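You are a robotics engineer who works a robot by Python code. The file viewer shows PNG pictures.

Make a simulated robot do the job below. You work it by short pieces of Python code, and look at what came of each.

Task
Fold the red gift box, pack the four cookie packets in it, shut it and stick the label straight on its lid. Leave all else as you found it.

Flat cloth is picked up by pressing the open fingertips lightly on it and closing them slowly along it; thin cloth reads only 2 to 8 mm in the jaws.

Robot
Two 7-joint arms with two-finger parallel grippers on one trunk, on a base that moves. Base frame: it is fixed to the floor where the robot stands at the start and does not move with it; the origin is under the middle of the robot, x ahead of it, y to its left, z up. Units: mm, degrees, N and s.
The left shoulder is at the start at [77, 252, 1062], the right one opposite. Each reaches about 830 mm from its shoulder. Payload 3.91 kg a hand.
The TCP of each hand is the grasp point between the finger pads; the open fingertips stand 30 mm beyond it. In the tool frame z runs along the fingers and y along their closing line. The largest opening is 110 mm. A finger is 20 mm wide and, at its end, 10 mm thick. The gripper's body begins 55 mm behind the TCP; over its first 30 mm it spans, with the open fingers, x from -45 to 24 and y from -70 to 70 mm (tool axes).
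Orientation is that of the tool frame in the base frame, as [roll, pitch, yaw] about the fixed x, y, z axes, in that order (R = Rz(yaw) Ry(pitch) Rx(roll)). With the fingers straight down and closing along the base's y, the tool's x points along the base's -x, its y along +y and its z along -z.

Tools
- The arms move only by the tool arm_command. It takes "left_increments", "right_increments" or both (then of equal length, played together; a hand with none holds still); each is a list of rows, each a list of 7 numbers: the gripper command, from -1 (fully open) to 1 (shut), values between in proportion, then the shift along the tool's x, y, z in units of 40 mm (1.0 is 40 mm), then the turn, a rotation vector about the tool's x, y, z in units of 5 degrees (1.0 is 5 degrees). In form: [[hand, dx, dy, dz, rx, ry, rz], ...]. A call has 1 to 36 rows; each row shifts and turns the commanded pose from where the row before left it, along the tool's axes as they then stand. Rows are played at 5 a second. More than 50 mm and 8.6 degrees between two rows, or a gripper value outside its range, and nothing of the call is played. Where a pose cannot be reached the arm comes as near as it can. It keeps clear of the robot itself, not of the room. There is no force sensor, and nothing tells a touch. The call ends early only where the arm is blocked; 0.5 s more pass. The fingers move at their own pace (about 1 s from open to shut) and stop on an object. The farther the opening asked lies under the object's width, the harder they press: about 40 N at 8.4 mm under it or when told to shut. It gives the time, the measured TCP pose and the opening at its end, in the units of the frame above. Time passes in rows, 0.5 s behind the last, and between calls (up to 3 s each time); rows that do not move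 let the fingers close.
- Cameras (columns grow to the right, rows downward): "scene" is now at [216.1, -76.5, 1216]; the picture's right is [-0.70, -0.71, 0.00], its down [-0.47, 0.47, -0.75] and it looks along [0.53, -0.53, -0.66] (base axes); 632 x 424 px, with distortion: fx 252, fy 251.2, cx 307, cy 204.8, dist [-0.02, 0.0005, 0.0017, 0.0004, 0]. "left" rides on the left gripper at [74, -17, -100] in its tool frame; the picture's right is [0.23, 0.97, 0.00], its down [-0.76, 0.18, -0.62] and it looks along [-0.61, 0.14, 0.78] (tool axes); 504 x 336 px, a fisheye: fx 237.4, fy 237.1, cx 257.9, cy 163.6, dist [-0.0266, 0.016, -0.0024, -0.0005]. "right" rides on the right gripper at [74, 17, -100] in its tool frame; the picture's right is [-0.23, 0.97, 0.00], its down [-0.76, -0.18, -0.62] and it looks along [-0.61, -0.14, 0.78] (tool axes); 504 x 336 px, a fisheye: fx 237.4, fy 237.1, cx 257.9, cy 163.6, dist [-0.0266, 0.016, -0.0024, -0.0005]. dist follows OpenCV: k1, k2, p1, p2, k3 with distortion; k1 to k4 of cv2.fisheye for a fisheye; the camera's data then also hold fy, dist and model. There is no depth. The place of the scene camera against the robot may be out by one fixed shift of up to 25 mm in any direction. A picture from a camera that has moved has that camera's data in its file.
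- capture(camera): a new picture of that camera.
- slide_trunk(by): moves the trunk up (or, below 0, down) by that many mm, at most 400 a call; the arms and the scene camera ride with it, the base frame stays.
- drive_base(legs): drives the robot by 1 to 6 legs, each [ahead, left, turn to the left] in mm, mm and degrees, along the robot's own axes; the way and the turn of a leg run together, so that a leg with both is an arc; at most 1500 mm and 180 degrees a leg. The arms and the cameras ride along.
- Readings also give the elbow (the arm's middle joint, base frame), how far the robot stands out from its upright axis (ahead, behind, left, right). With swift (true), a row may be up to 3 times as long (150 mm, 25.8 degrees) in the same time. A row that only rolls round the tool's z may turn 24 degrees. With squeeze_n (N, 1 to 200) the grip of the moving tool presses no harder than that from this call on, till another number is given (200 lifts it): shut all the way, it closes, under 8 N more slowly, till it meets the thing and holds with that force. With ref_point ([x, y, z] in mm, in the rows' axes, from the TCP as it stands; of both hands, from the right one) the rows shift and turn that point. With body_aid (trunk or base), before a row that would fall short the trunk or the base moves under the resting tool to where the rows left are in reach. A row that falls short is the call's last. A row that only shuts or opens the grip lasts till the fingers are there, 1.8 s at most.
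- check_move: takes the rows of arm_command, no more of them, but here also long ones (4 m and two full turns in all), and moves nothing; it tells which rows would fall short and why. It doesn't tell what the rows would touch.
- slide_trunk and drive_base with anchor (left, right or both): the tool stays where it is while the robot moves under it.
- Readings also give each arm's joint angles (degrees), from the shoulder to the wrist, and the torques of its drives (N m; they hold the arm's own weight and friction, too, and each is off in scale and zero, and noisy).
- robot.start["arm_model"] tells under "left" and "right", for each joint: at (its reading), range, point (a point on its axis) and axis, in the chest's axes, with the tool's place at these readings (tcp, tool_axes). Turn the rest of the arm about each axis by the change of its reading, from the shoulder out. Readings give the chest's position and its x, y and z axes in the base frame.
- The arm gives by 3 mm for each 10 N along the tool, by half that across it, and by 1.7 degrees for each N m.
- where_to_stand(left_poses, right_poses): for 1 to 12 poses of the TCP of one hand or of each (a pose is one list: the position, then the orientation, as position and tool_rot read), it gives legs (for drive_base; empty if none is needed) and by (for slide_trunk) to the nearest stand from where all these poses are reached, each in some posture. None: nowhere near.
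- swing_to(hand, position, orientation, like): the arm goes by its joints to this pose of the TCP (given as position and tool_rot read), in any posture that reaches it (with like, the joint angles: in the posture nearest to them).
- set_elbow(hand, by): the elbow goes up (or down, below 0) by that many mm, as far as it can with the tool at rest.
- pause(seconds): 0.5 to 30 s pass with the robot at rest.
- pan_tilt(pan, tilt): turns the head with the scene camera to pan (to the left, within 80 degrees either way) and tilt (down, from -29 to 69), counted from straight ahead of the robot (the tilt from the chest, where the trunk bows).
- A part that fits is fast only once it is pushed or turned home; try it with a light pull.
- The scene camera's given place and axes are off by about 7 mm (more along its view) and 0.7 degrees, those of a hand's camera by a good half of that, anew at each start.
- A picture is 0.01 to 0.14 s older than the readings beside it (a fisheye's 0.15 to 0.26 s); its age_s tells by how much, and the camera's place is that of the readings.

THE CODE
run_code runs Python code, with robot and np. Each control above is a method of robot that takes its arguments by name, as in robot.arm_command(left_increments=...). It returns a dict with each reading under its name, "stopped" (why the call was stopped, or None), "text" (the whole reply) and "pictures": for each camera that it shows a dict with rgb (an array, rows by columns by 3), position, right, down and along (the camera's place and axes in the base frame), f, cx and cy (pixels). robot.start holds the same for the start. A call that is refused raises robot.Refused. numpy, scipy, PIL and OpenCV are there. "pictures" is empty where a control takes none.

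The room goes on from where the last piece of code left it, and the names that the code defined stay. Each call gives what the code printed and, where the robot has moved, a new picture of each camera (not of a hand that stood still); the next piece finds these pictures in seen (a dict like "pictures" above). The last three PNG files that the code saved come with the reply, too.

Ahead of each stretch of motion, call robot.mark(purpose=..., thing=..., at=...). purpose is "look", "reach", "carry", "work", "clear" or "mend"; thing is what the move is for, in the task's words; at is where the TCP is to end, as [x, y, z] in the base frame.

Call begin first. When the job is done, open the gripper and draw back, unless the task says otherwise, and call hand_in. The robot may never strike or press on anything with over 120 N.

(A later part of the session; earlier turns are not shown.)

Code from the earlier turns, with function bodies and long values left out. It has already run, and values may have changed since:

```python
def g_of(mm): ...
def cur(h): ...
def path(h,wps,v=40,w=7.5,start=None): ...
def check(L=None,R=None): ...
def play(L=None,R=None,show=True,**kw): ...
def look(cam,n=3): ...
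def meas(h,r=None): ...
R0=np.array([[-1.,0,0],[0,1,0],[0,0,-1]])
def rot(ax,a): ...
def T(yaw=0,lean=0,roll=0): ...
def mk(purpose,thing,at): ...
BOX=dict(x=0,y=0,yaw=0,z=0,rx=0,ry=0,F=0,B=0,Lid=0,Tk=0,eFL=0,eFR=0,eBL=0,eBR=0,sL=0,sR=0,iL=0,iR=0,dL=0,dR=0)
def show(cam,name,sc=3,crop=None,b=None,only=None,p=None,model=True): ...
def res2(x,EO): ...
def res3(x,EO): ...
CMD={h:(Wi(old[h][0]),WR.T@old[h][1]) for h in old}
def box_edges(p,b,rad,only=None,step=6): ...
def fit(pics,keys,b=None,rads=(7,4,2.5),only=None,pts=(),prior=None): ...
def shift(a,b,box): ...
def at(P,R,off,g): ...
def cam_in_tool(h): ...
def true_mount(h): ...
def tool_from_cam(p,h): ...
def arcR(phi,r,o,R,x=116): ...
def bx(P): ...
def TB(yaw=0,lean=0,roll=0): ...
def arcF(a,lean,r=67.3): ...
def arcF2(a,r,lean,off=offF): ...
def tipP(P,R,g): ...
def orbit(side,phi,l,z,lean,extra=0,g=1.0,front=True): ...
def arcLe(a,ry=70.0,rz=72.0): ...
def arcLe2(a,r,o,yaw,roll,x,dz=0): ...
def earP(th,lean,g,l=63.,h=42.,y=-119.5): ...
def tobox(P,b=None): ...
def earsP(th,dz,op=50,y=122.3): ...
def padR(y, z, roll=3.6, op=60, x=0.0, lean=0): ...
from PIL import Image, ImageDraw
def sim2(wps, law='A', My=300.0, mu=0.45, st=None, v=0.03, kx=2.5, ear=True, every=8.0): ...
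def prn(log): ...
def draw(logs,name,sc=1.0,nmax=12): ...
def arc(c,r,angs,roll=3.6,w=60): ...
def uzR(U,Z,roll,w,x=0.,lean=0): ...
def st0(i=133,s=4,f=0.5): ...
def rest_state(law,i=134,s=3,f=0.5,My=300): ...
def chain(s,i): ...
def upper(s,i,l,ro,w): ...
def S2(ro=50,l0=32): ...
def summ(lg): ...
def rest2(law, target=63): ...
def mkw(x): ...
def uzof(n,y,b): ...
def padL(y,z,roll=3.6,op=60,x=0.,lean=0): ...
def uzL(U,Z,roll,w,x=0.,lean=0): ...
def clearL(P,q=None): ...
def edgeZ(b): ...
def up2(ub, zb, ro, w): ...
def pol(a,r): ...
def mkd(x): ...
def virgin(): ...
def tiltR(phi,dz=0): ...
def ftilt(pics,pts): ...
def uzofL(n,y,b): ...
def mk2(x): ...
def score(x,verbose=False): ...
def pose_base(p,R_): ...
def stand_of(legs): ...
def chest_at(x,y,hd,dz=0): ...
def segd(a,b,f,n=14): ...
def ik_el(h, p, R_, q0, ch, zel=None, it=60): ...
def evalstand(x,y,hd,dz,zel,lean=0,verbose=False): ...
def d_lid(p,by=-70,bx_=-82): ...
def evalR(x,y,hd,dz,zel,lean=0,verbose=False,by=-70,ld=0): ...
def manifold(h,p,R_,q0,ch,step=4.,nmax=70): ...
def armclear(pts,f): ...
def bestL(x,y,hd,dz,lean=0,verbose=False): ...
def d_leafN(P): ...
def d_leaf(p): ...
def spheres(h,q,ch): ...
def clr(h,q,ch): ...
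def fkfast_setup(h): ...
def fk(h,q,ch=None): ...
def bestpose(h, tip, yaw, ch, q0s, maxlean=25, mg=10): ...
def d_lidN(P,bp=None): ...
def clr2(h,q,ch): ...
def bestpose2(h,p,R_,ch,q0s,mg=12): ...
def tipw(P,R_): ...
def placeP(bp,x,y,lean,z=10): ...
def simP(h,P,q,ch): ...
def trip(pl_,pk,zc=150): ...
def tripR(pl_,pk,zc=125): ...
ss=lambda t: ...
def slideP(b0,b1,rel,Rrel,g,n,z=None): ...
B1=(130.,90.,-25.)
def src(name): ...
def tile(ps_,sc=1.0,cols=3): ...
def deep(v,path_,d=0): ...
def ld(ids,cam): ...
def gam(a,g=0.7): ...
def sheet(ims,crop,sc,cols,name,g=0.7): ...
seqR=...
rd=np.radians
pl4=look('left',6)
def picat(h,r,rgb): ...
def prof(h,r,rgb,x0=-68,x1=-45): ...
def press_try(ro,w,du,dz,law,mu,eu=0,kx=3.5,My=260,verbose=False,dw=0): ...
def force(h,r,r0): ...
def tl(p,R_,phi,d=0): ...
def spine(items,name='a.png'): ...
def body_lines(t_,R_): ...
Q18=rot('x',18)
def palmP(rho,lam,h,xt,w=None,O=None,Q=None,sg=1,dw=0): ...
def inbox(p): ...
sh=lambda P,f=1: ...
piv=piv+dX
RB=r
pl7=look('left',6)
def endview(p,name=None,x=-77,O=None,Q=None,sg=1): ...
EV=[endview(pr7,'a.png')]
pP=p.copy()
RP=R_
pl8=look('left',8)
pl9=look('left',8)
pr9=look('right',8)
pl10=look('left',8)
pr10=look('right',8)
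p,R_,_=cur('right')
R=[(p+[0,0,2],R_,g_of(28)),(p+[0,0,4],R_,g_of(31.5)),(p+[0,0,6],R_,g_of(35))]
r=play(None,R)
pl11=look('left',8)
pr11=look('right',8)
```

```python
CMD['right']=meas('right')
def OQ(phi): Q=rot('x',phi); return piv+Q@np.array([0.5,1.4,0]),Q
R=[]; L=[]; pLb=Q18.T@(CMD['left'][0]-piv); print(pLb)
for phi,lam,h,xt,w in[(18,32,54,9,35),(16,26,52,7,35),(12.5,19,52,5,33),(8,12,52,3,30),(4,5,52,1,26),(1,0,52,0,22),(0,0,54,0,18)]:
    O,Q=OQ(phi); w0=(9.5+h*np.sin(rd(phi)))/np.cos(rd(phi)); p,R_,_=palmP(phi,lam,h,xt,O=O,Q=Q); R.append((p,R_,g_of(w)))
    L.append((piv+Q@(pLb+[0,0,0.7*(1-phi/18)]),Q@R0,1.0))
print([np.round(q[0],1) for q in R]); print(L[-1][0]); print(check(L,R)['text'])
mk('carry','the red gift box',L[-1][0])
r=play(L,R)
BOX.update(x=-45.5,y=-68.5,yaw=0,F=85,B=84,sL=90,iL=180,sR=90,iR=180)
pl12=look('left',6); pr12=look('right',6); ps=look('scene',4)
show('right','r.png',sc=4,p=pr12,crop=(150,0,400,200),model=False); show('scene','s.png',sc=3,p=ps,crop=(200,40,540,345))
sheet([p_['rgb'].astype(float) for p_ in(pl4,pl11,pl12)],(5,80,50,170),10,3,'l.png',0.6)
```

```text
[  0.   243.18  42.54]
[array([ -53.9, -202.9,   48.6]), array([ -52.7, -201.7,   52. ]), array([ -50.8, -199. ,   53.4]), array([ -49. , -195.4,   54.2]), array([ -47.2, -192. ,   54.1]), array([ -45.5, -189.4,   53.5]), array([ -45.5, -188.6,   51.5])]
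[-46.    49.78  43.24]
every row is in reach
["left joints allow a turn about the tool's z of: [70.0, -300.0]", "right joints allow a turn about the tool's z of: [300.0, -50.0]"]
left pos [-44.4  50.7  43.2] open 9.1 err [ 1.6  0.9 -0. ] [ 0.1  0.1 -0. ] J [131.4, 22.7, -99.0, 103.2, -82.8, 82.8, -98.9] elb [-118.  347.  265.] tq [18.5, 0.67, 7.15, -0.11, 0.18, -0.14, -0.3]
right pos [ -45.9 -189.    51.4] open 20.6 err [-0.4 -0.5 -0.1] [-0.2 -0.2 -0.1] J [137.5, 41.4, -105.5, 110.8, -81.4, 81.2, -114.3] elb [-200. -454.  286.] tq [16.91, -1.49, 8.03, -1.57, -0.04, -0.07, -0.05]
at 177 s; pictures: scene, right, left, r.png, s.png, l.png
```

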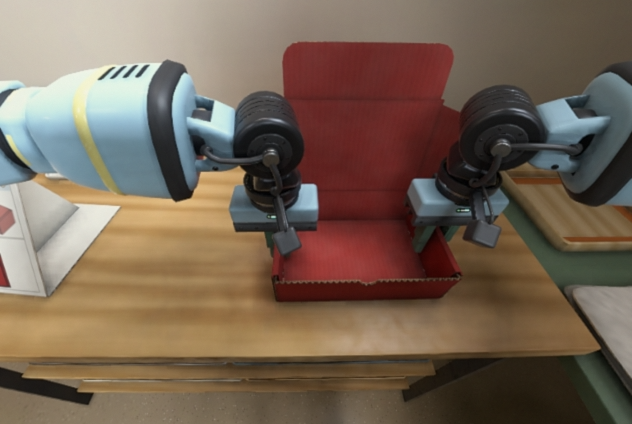

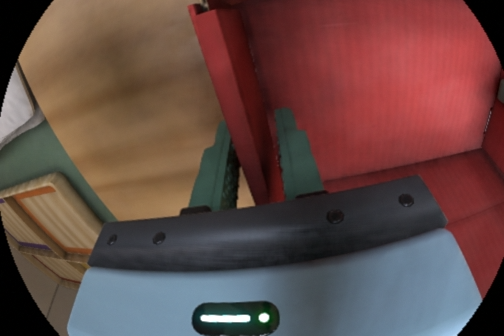

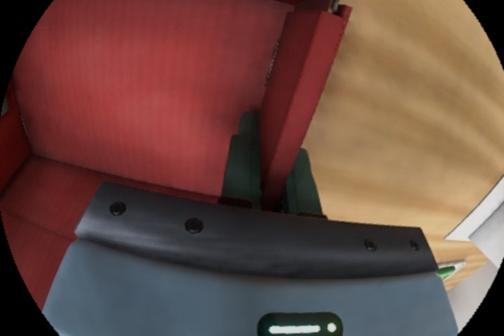

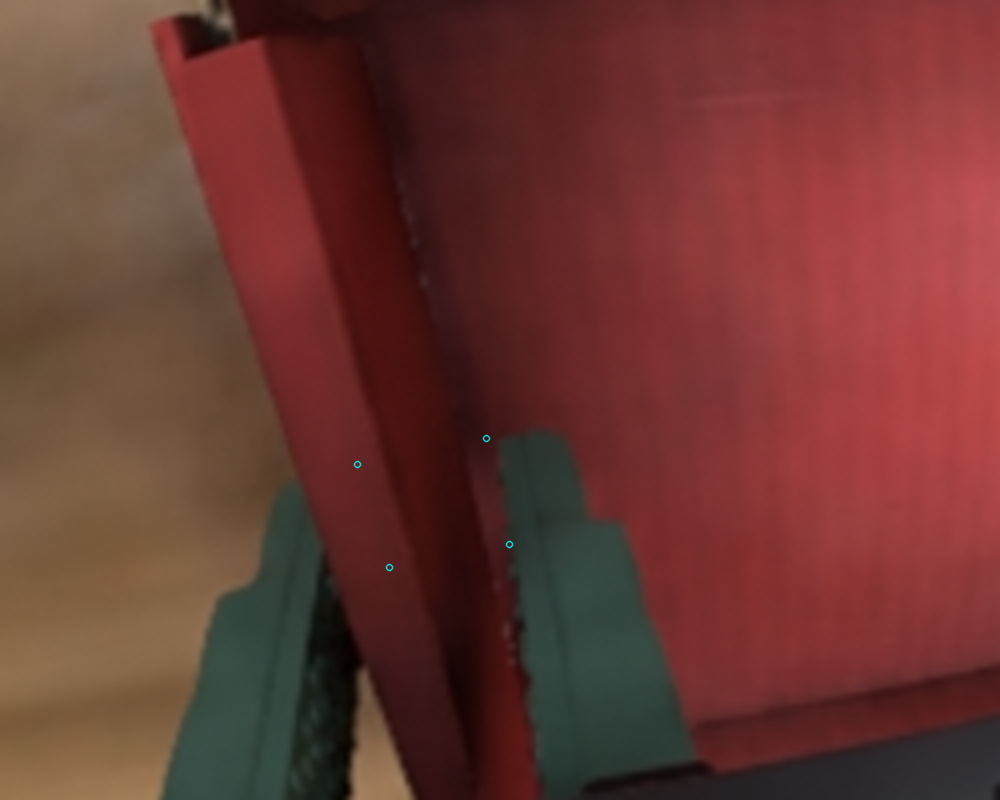

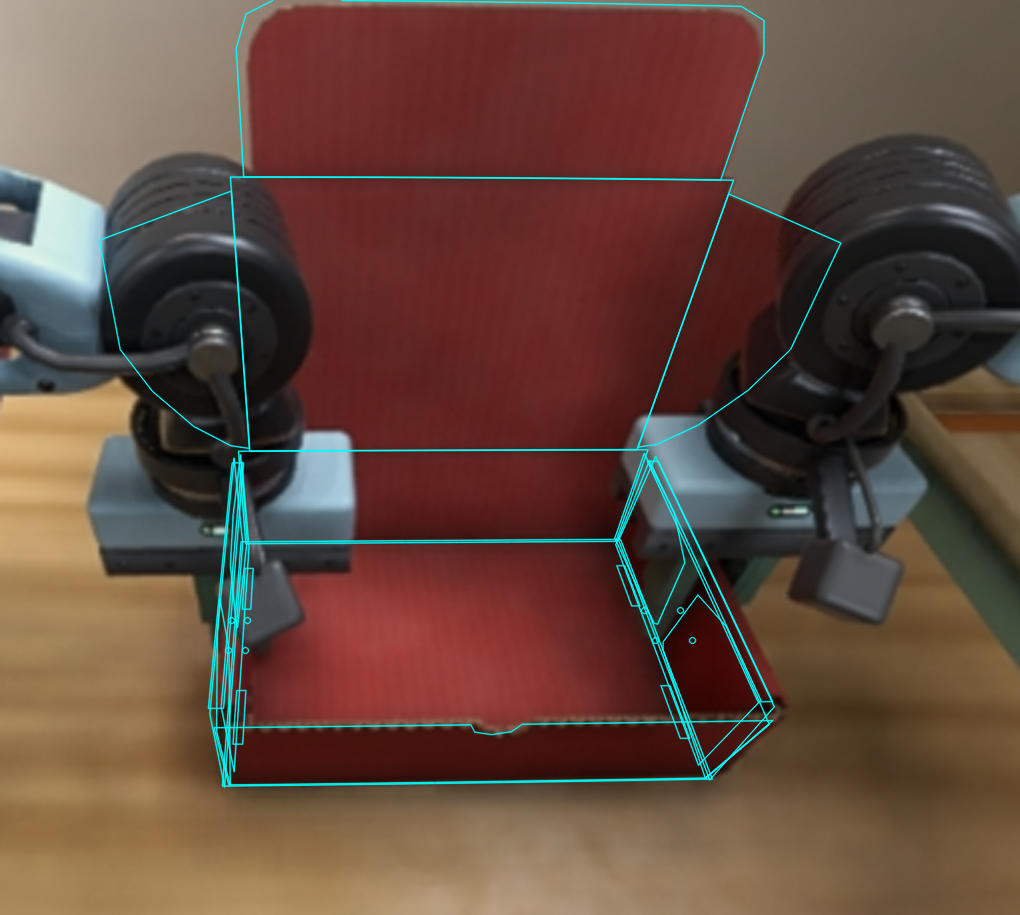

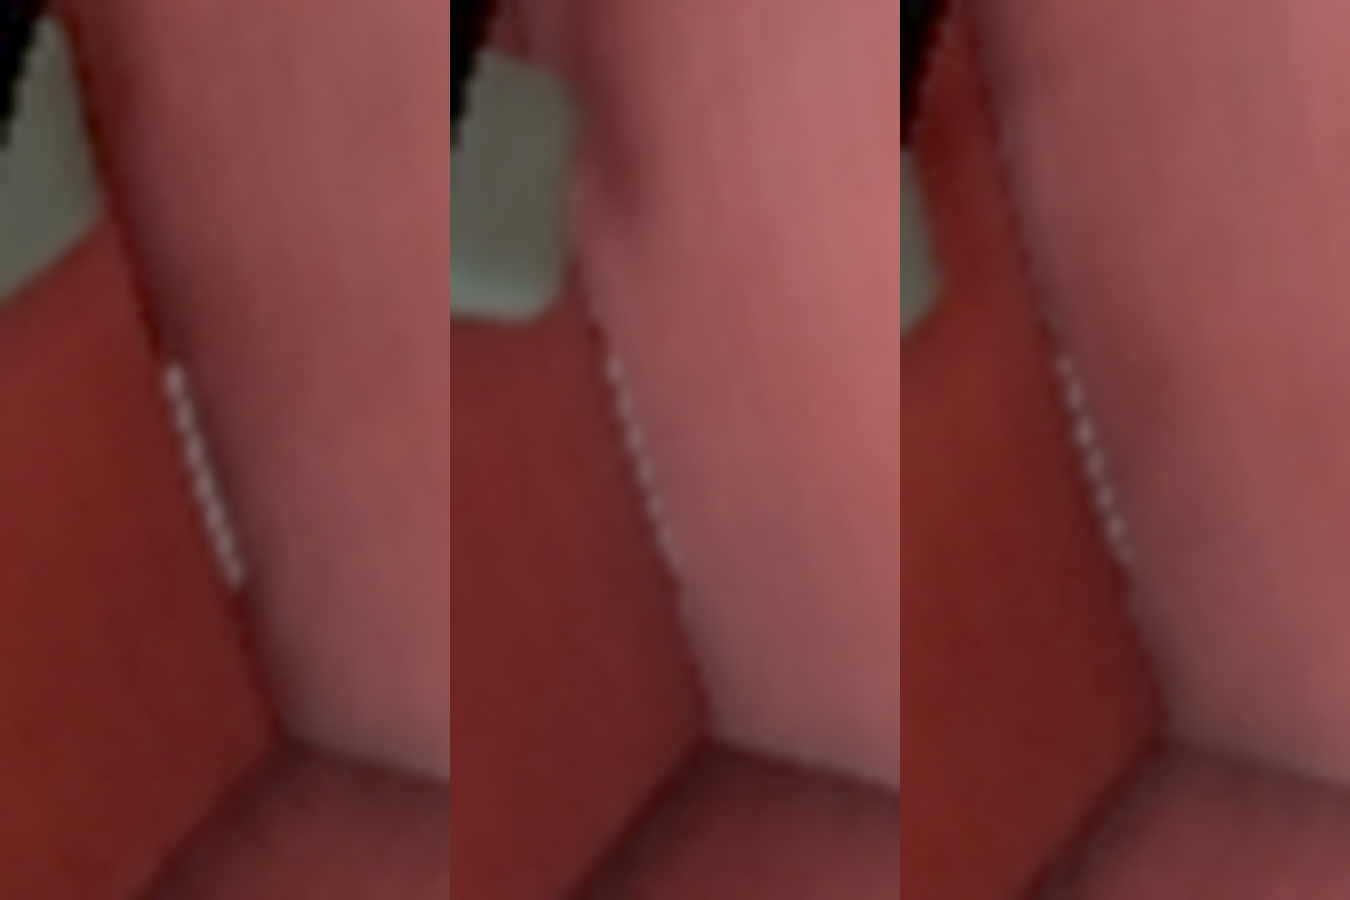

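```python
OL=np.array([-45.5,53.4,0]); I3=np.eye(3)
L=[]
for rho,lam,h,xt in[(0,0,62,0),(0,0,62,0),(0.5,3,60,0),(1.5,9,57,2),(2.5,15,55,4),(3.5,21,55,6),(5,27,56,8),(6,32,58,10)]:
    p,R_,_=palmP(rho,lam,h,xt,O=OL,Q=I3,sg=-1); L.append((p,R_,g_of(15)))
L[0]=L[1]=cur('left')
p,R_,_=cur('right'); R=[(p+[0,-0.3,-1],R_,g_of(12)),(p+[0,-0.3,-2],R_,1.0),(p+[0,-0.3,-2.5],R_,1.0)]
print([np.round(q[0],1) for q in L]); print(check(L,R)['text'])
mk('mend','red gift box: left spine',L[-1][0])
r=play(L,R); LB=r
pl=look('left',10); pr=look('right',8)
EL=[endview(pl,'a.png',O=OL,Q=I3,sg=-1)]
seqR.append(pr['rgb'].astype(float)); sheet([seqR[4],pr12['rgb'].astype(float),seqR[-1]],(465,95,504,170),10,3,'r.png')
```

```text
[array([-46. ,  49.8,  43.2]), array([-46. ,  49.8,  43.2]), array([-47.1,  49.9,  45.9]), array([-48.3,  49.9,  49.6]), array([-49.6,  49.8,  51.8]), array([-50.9,  49.7,  51.7]), array([-52.2,  49.7,  50.2]), array([-52.9,  49.8,  47.6])]
every row is in reach
["left joints allow a turn about the tool's z of: [100.0, -260.0]", "right joints allow a turn about the tool's z of: [300.0, -50.0]"]
left pos [-51.8  50.9  48.7] open 15.5 err [1.1 1.1 1.1] [-0.4 -0.1  0.2] J [137.5, 19.0, -107.3, 122.2, -114.0, 85.6, -73.7] elb [-124.  329.  298.] tq [16.38, 2.01, 6.17, -1.0, -0.07, 0.54, -0.2]
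right pos [ -45.7 -188.8   50.4] open 9.1 err [-0.2  0.1  1.4] [ 0.1 -0.3 -0.2] J [137.3, 41.5, -105.5, 110.9, -81.6, 80.9, -114.3] elb [-199. -453.  283.] tq [15.82, -0.28, 6.24, -1.34, -0.18, 0.55, -0.03]
at 180 s; pictures: scene, right, left, a.png, r.png
```

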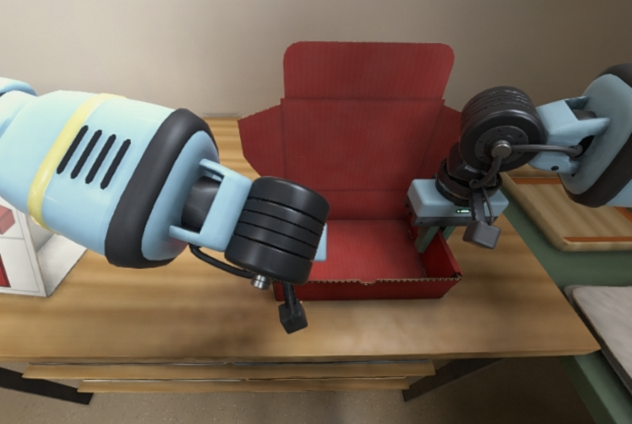

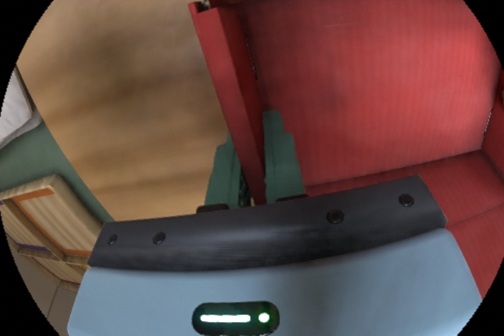

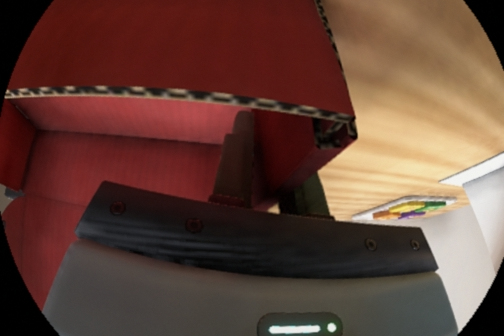

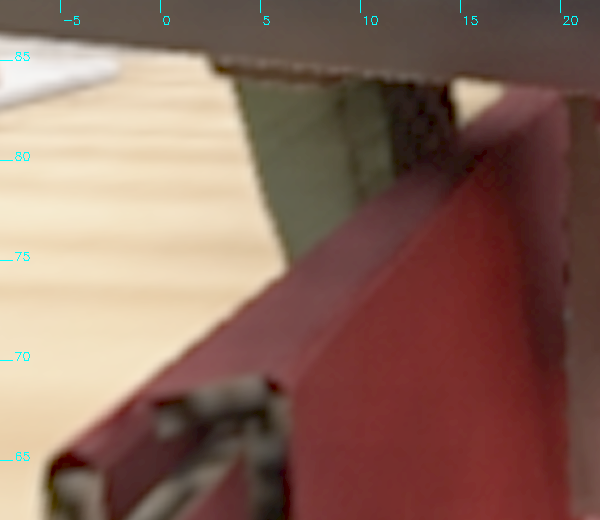

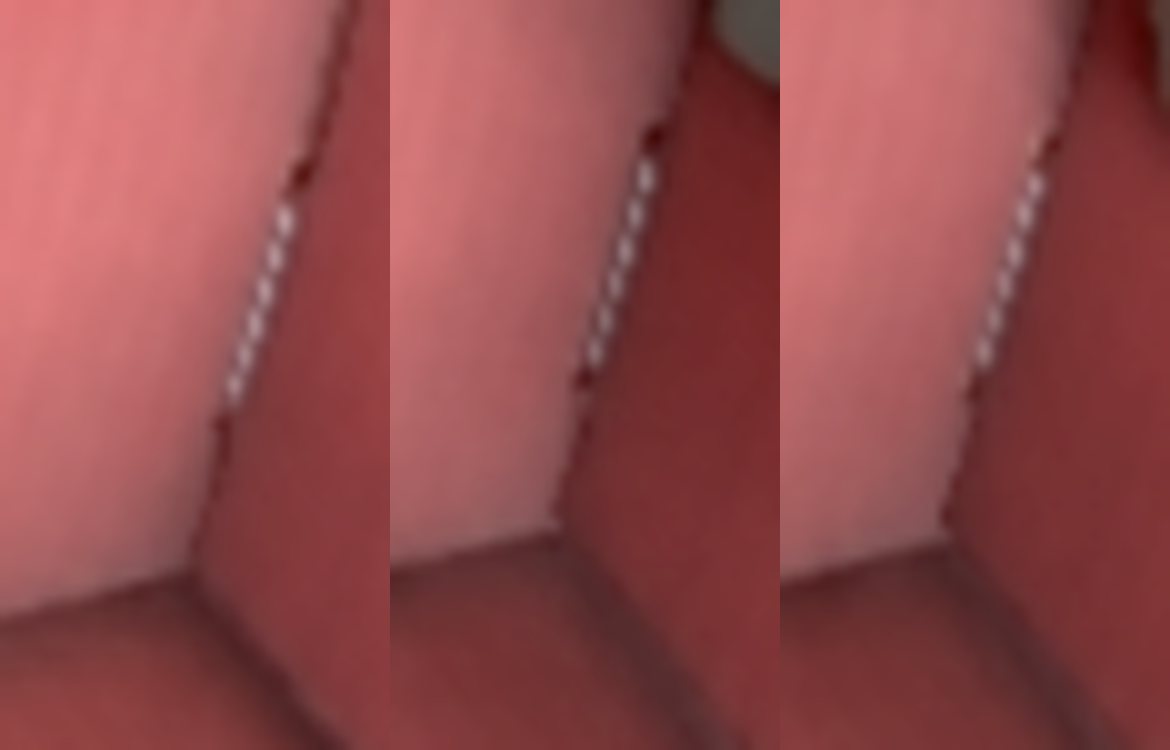

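```python
BOX.update(x=-45.5,y=-69.5)
show('left','l.png',sc=3,p=pl,only=['base','F','B','sL','iL','sR','iR','pL'])
print(pl['position']-OL, meas('left')[0]-OL, tool_from_cam(pl,'left')[0]-OL)
ps=look('scene',4); show('scene','s.png',sc=4,p=ps,crop=(220,170,500,345),only=['base','F','B','sL','sR'])
show('right','r.png',sc=3,p=pr,only=['base','F','B','sL','iL','sR','iR','pR'])
```

```text
[-121.58  -27.61   89.53] [-6.3  -2.49 48.7 ] [-7.07 -2.43 47.96]
at 180 s; pictures: l.png, s.png, r.png
```

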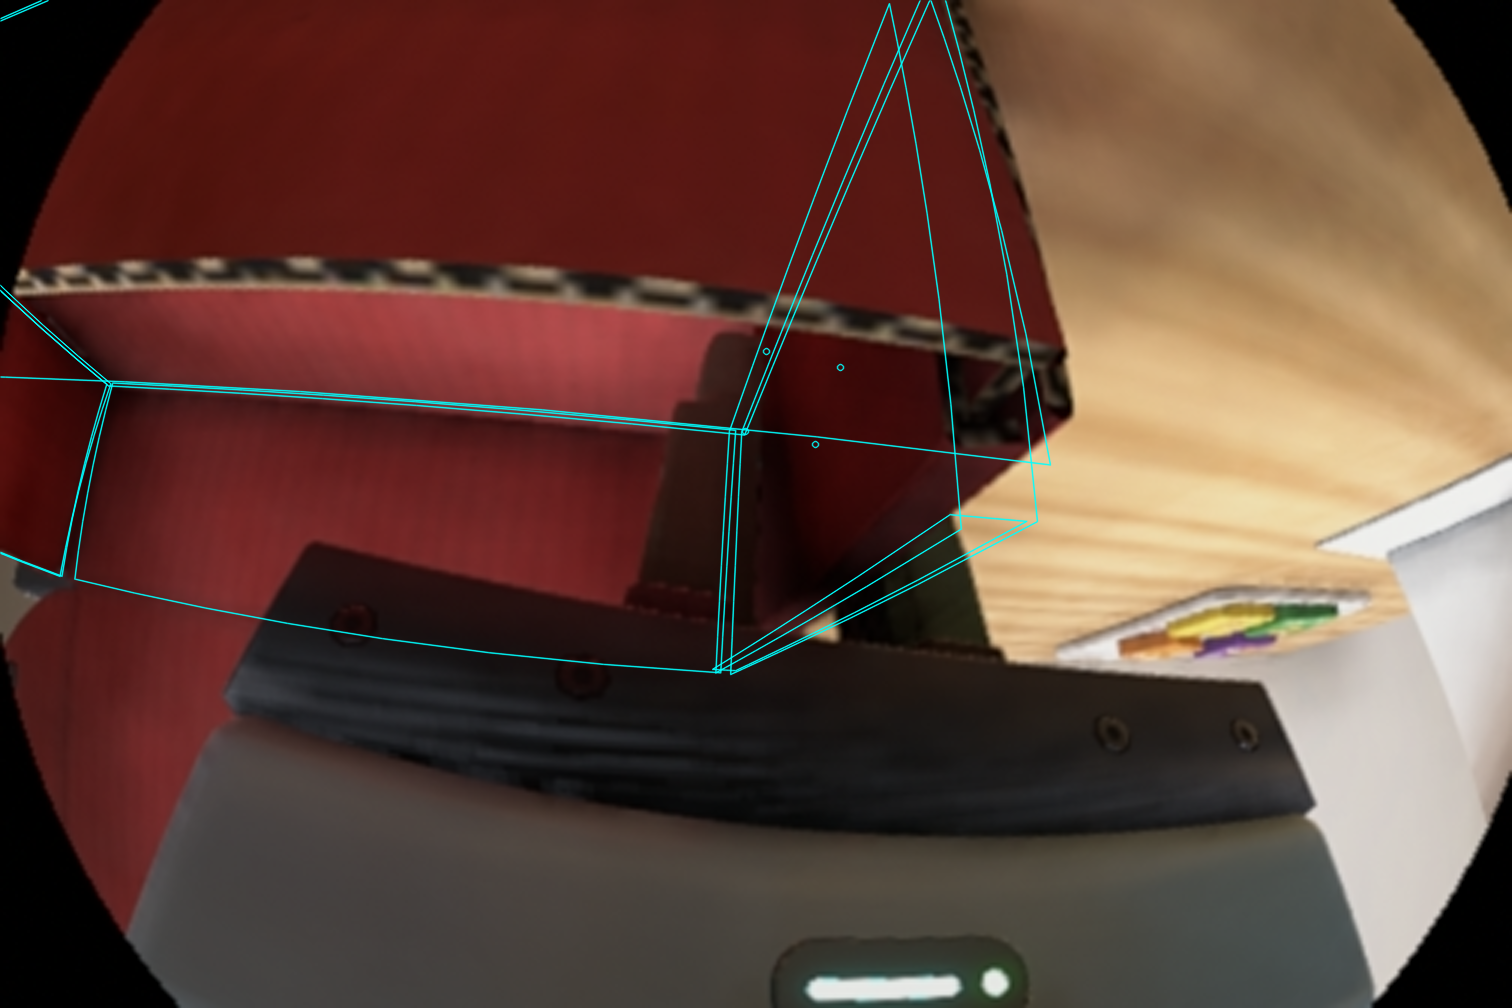

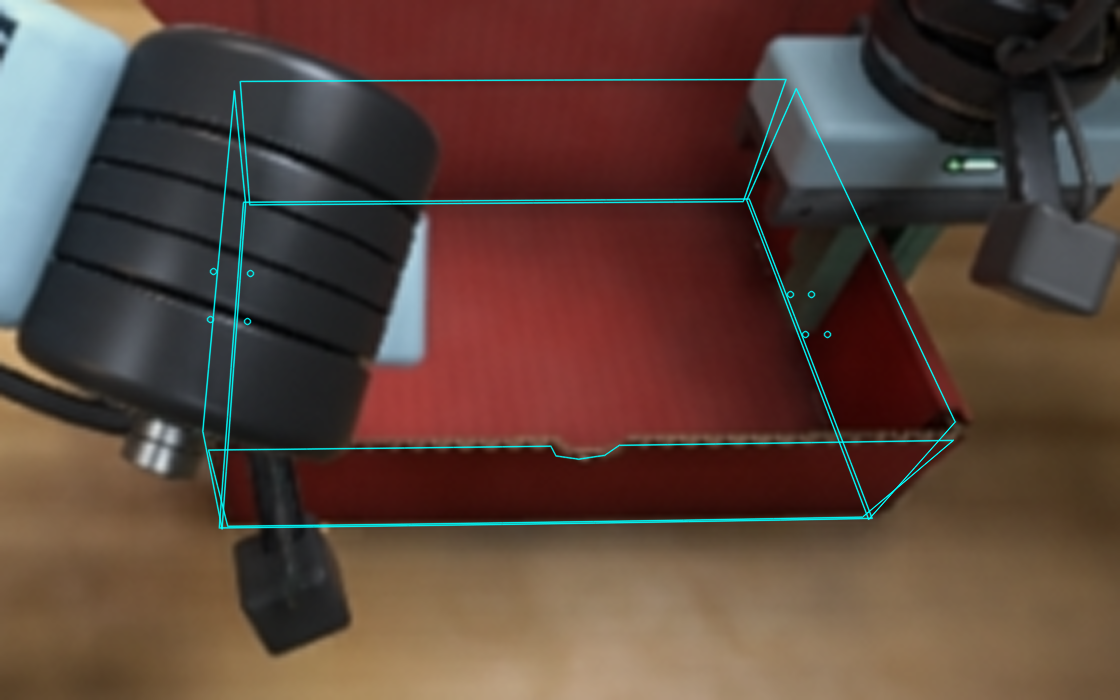

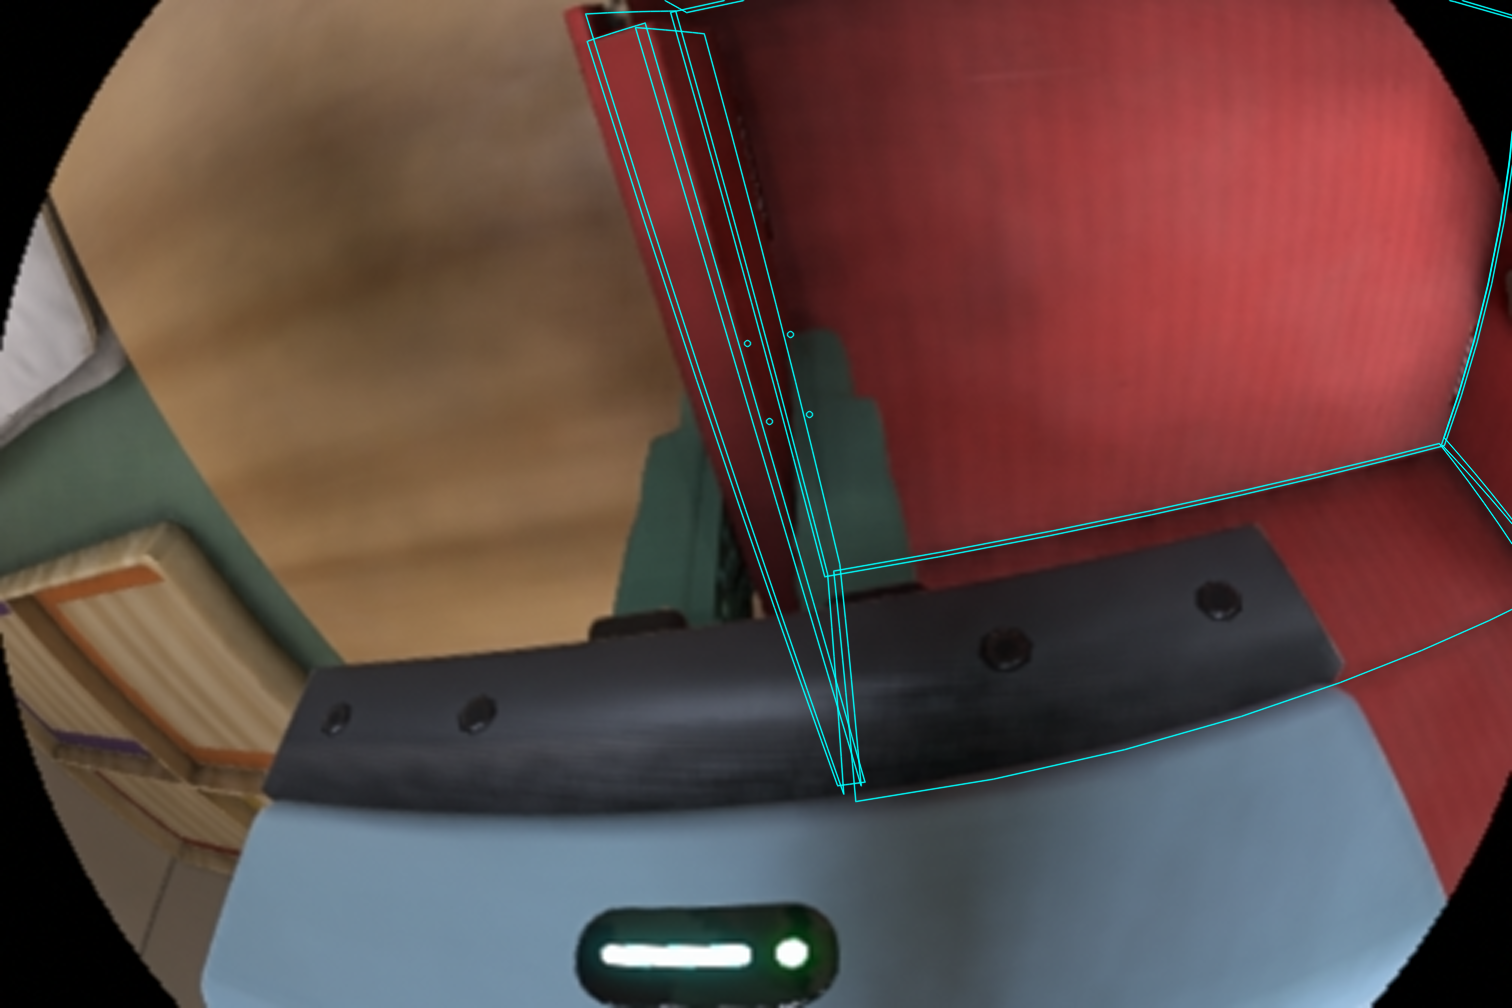

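```python
pP,RP,gP=cur('left'); dnL=rot('x',6)@np.array([0,0,-1.])
L=[(pP+dnL*d,RP,gP) for d in(5,11,17,23,28,31,32,32)]
r=play(L,None)
pl=look('left',10); pr=look('right',8)
print('force',force('left',r,LB),meas('left')[0]-OL)
EL.append(endview(pl,O=OL,Q=I3,sg=-1)); Image.fromarray(np.hstack(EL[-2:])).save('a.png')
seqR.append(pr['rgb'].astype(float)); sheet([seqR[4]]+seqR[-2:],(465,80,504,170),10,3,'r.png')
```

```text
["left joints allow a turn about the tool's z of: [110.0, -270.0]"]
left pos [-53.5  51.3  36.6] open 16.0 err [-0.6 -1.8 20.9] [-0.7  2.   0.2] J [136.9, 19.2, -108.1, 121.3, -113.2, 83.8, -74.4] elb [-122.  329.  293.] tq [-0.16, -1.04, -5.88, 0.98, 1.65, -0.94, -0.23]
right pos [ -45.8 -190.2   49.7] open 9.1 err [-0.3 -1.3  0.7] [-0.  -0.3 -0.3] J [137.4, 41.5, -105.4, 110.8, -81.4, 81.1, -114.3] elb [-199. -454.  282.] tq [15.65, -0.42, 6.61, -0.99, 0.18, 0.69, -0.13]
force [  7.07  -2.95 -42.14] [-7.97 -2.1  36.6 ]
at 181 s; pictures: scene, left, a.png, r.png
```

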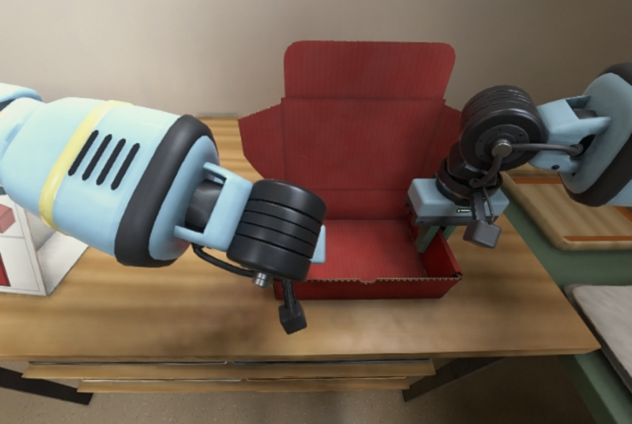

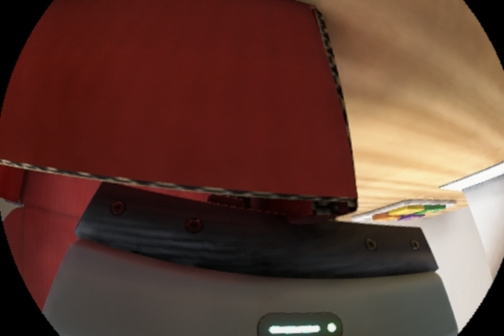

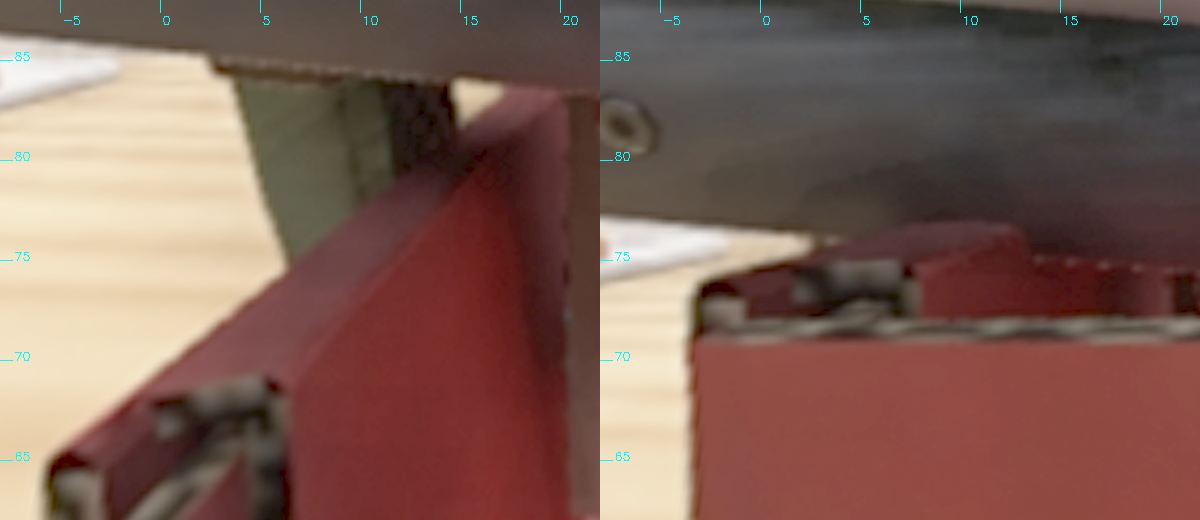

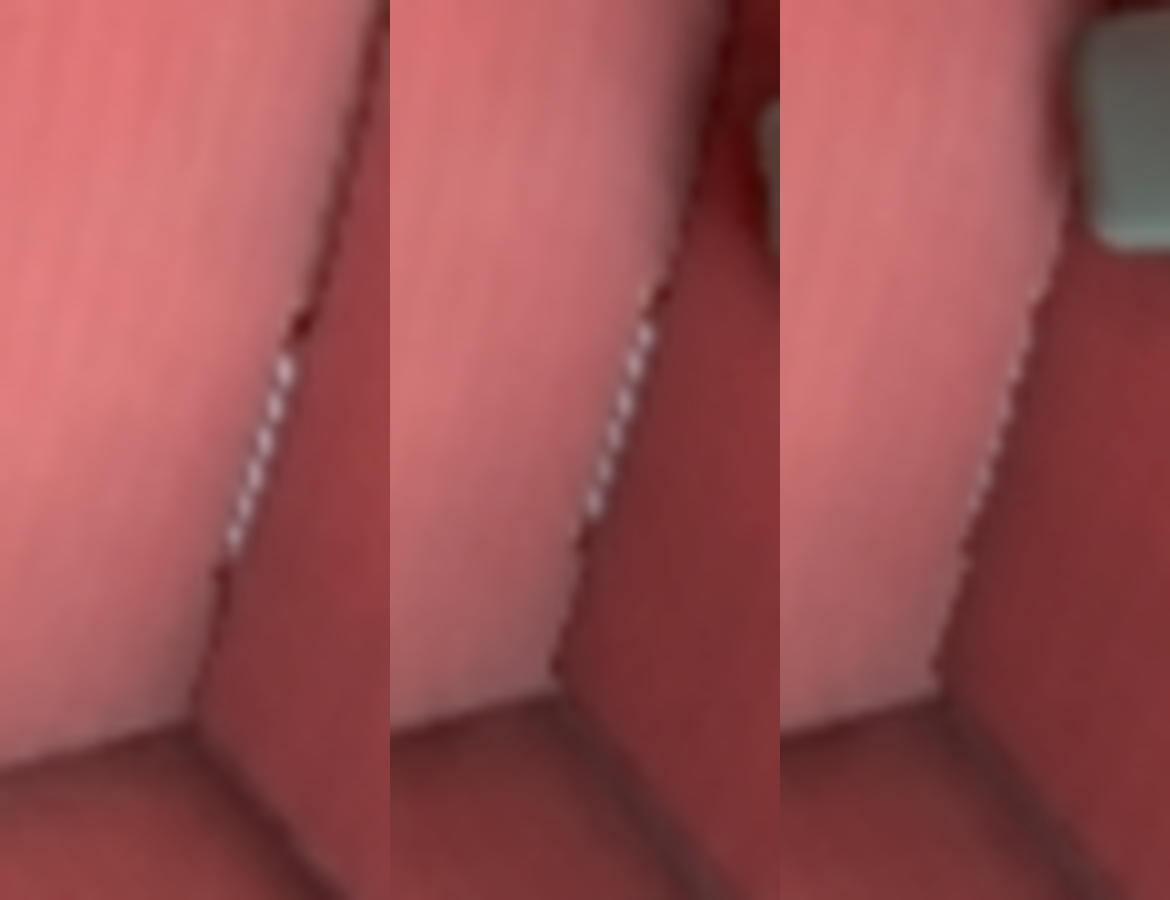

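```python
L=[(pP+dnL*d,RP,g) for d,g in((22,gP),(12,gP),(6,g_of(22)),(0,g_of(30)))]
mk('clear','red gift box: left spine',L[-1][0])
r=play(L,None)
pl=look('left',8); pr=look('right',8)
EL.append(endview(pl,O=OL+[-8,0,0],Q=I3,sg=-1)); Image.fromarray(np.hstack(EL[-2:])).save('a.png')
seqR.append(pr['rgb'].astype(float)); sheet(seqR[-3:],(465,80,504,170),10,3,'r.png')
```

```text
["left joints allow a turn about the tool's z of: [100.0, -260.0]"]
left pos [-51.   51.3  47.2] open 29.6 err [ 2.   1.5 -0.4] [-0.1 -0.1  0.1] J [138.4, 19.0, -107.6, 122.2, -113.5, 85.4, -73.8] elb [-121.  327.  300.] tq [17.22, 1.09, 6.41, -0.37, -0.52, 0.08, -0.11]
right pos [ -45.3 -189.2   50.4] open 9.1 err [ 0.2 -0.4  1.4] [-0.  -0.3 -0.2] J [137.6, 41.7, -105.3, 111.0, -81.4, 81.1, -114.3] elb [-199. -454.  282.] tq [15.45, -1.31, 6.82, -1.81, -0.18, 0.11, -0.13]
at 183 s; pictures: scene, left, a.png, r.png
```

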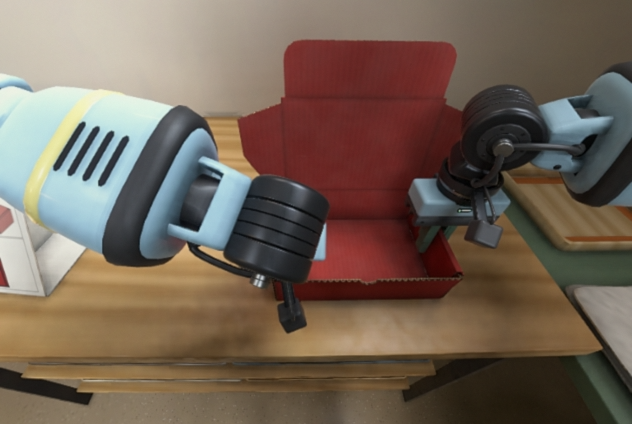

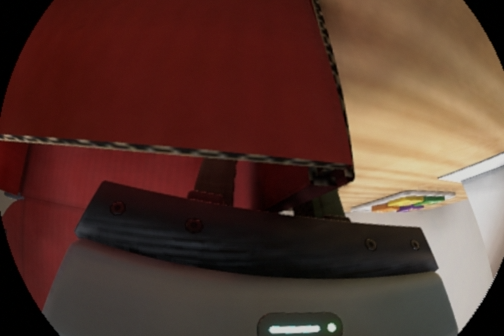

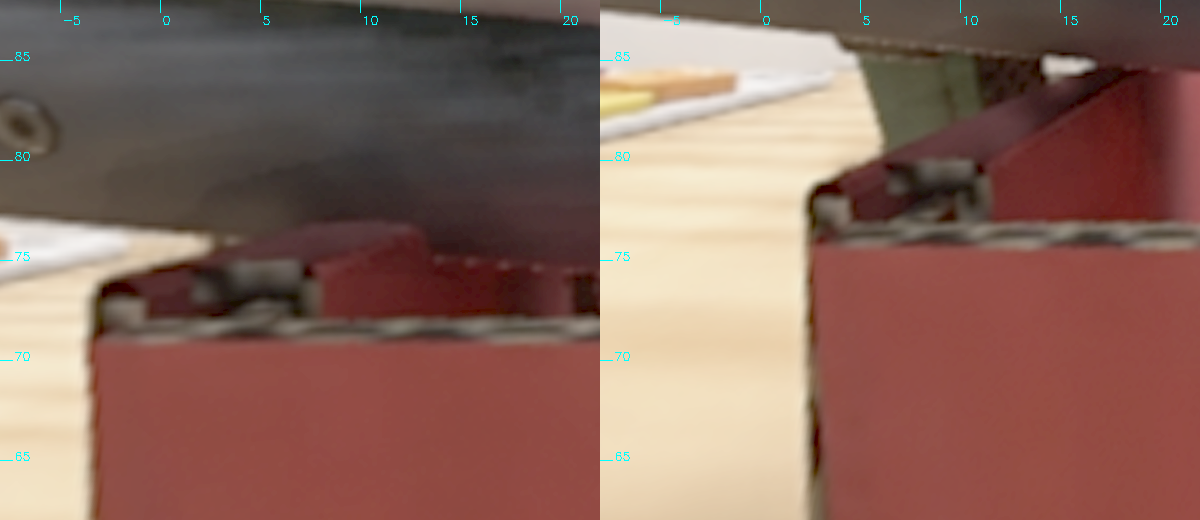

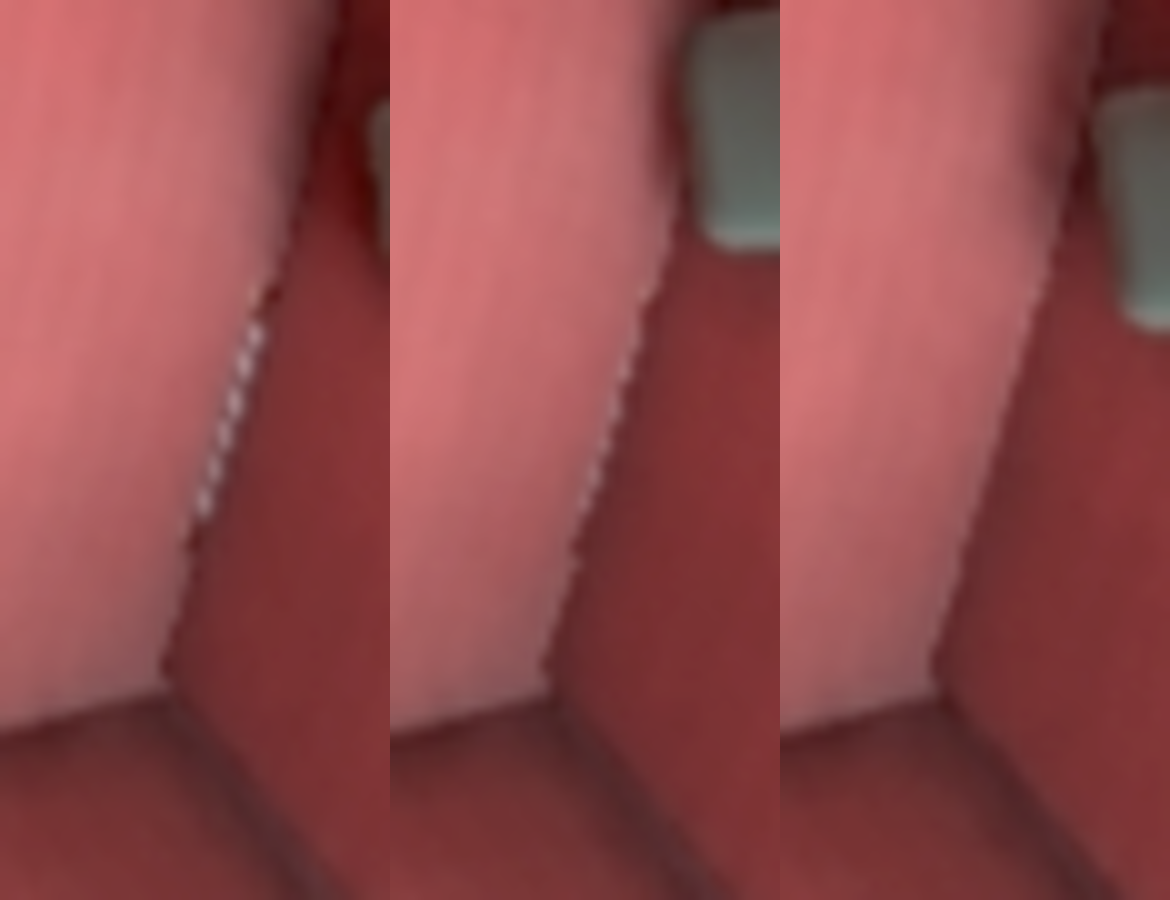

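```python
B3=(-45.5,-69.4,0.); relR=np.array([0,-119.5,49.8]); gL=g_of(30)
p,R_,_=cur('left')
PL=path('left',[(p+[-6,-2,34],rot('x',4)@T(0,28),gL,{'n':1}),(p+[-18,0,76],T(0,21),gL,{'n':2}),([-110,125,158],T(0,8),gL,{'n':3}),([-185,295,170],T(0),gL,{'n':5}),([-198,330,170],T(0),gL,{'n':2})])
PR=path('right',[(np.array([B3[0],B3[1]-119.5,49.8]),T(0),1.0,{'n':3})])+slideP(B3,B1,relR,T(0),1.0,10)
print(check(PL,PR)['text'])
mk('carry','the red gift box',PR[-1][0])
r=play(PL,PR)
BOX.update(x=130,y=90,yaw=-25); BP=B1
ps=look('scene',6); pr=look('right',6)
show('scene','a.png',sc=4,p=ps,crop=(30,0,400,245)); show('right','b.png',sc=2,p=pr,model=False)
```

```text
every row is in reach
["left joints allow a turn about the tool's z of: [50.0, -290.0]", "right joints allow a turn about the tool's z of: [290.0, -70.0]"]
left pos [-196.8  330.7  170.3] open 29.6 err [1.2 0.7 0.3] [-0.1  0.1 -0. ] J [148.0, 80.9, -85.6, 137.7, -64.3, 106.4, -117.5] elb [-354.  578.  259.] tq [8.02, -5.24, 4.8, -1.83, 0.1, -0.07, -0.13]
right pos [ 81.3 -16.8  50. ] open 9.1 err [1.8 1.5 0.2] [ 0.  -0.1  0.1] J [131.0, 3.5, -102.5, 61.1, -76.6, 83.8, -100.9] elb [-123. -248.  266.] tq [21.7, 1.39, 6.24, -1.86, -0.13, -0.09, -0.01]
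at 186 s; pictures: scene, right, left, a.png, b.png
```

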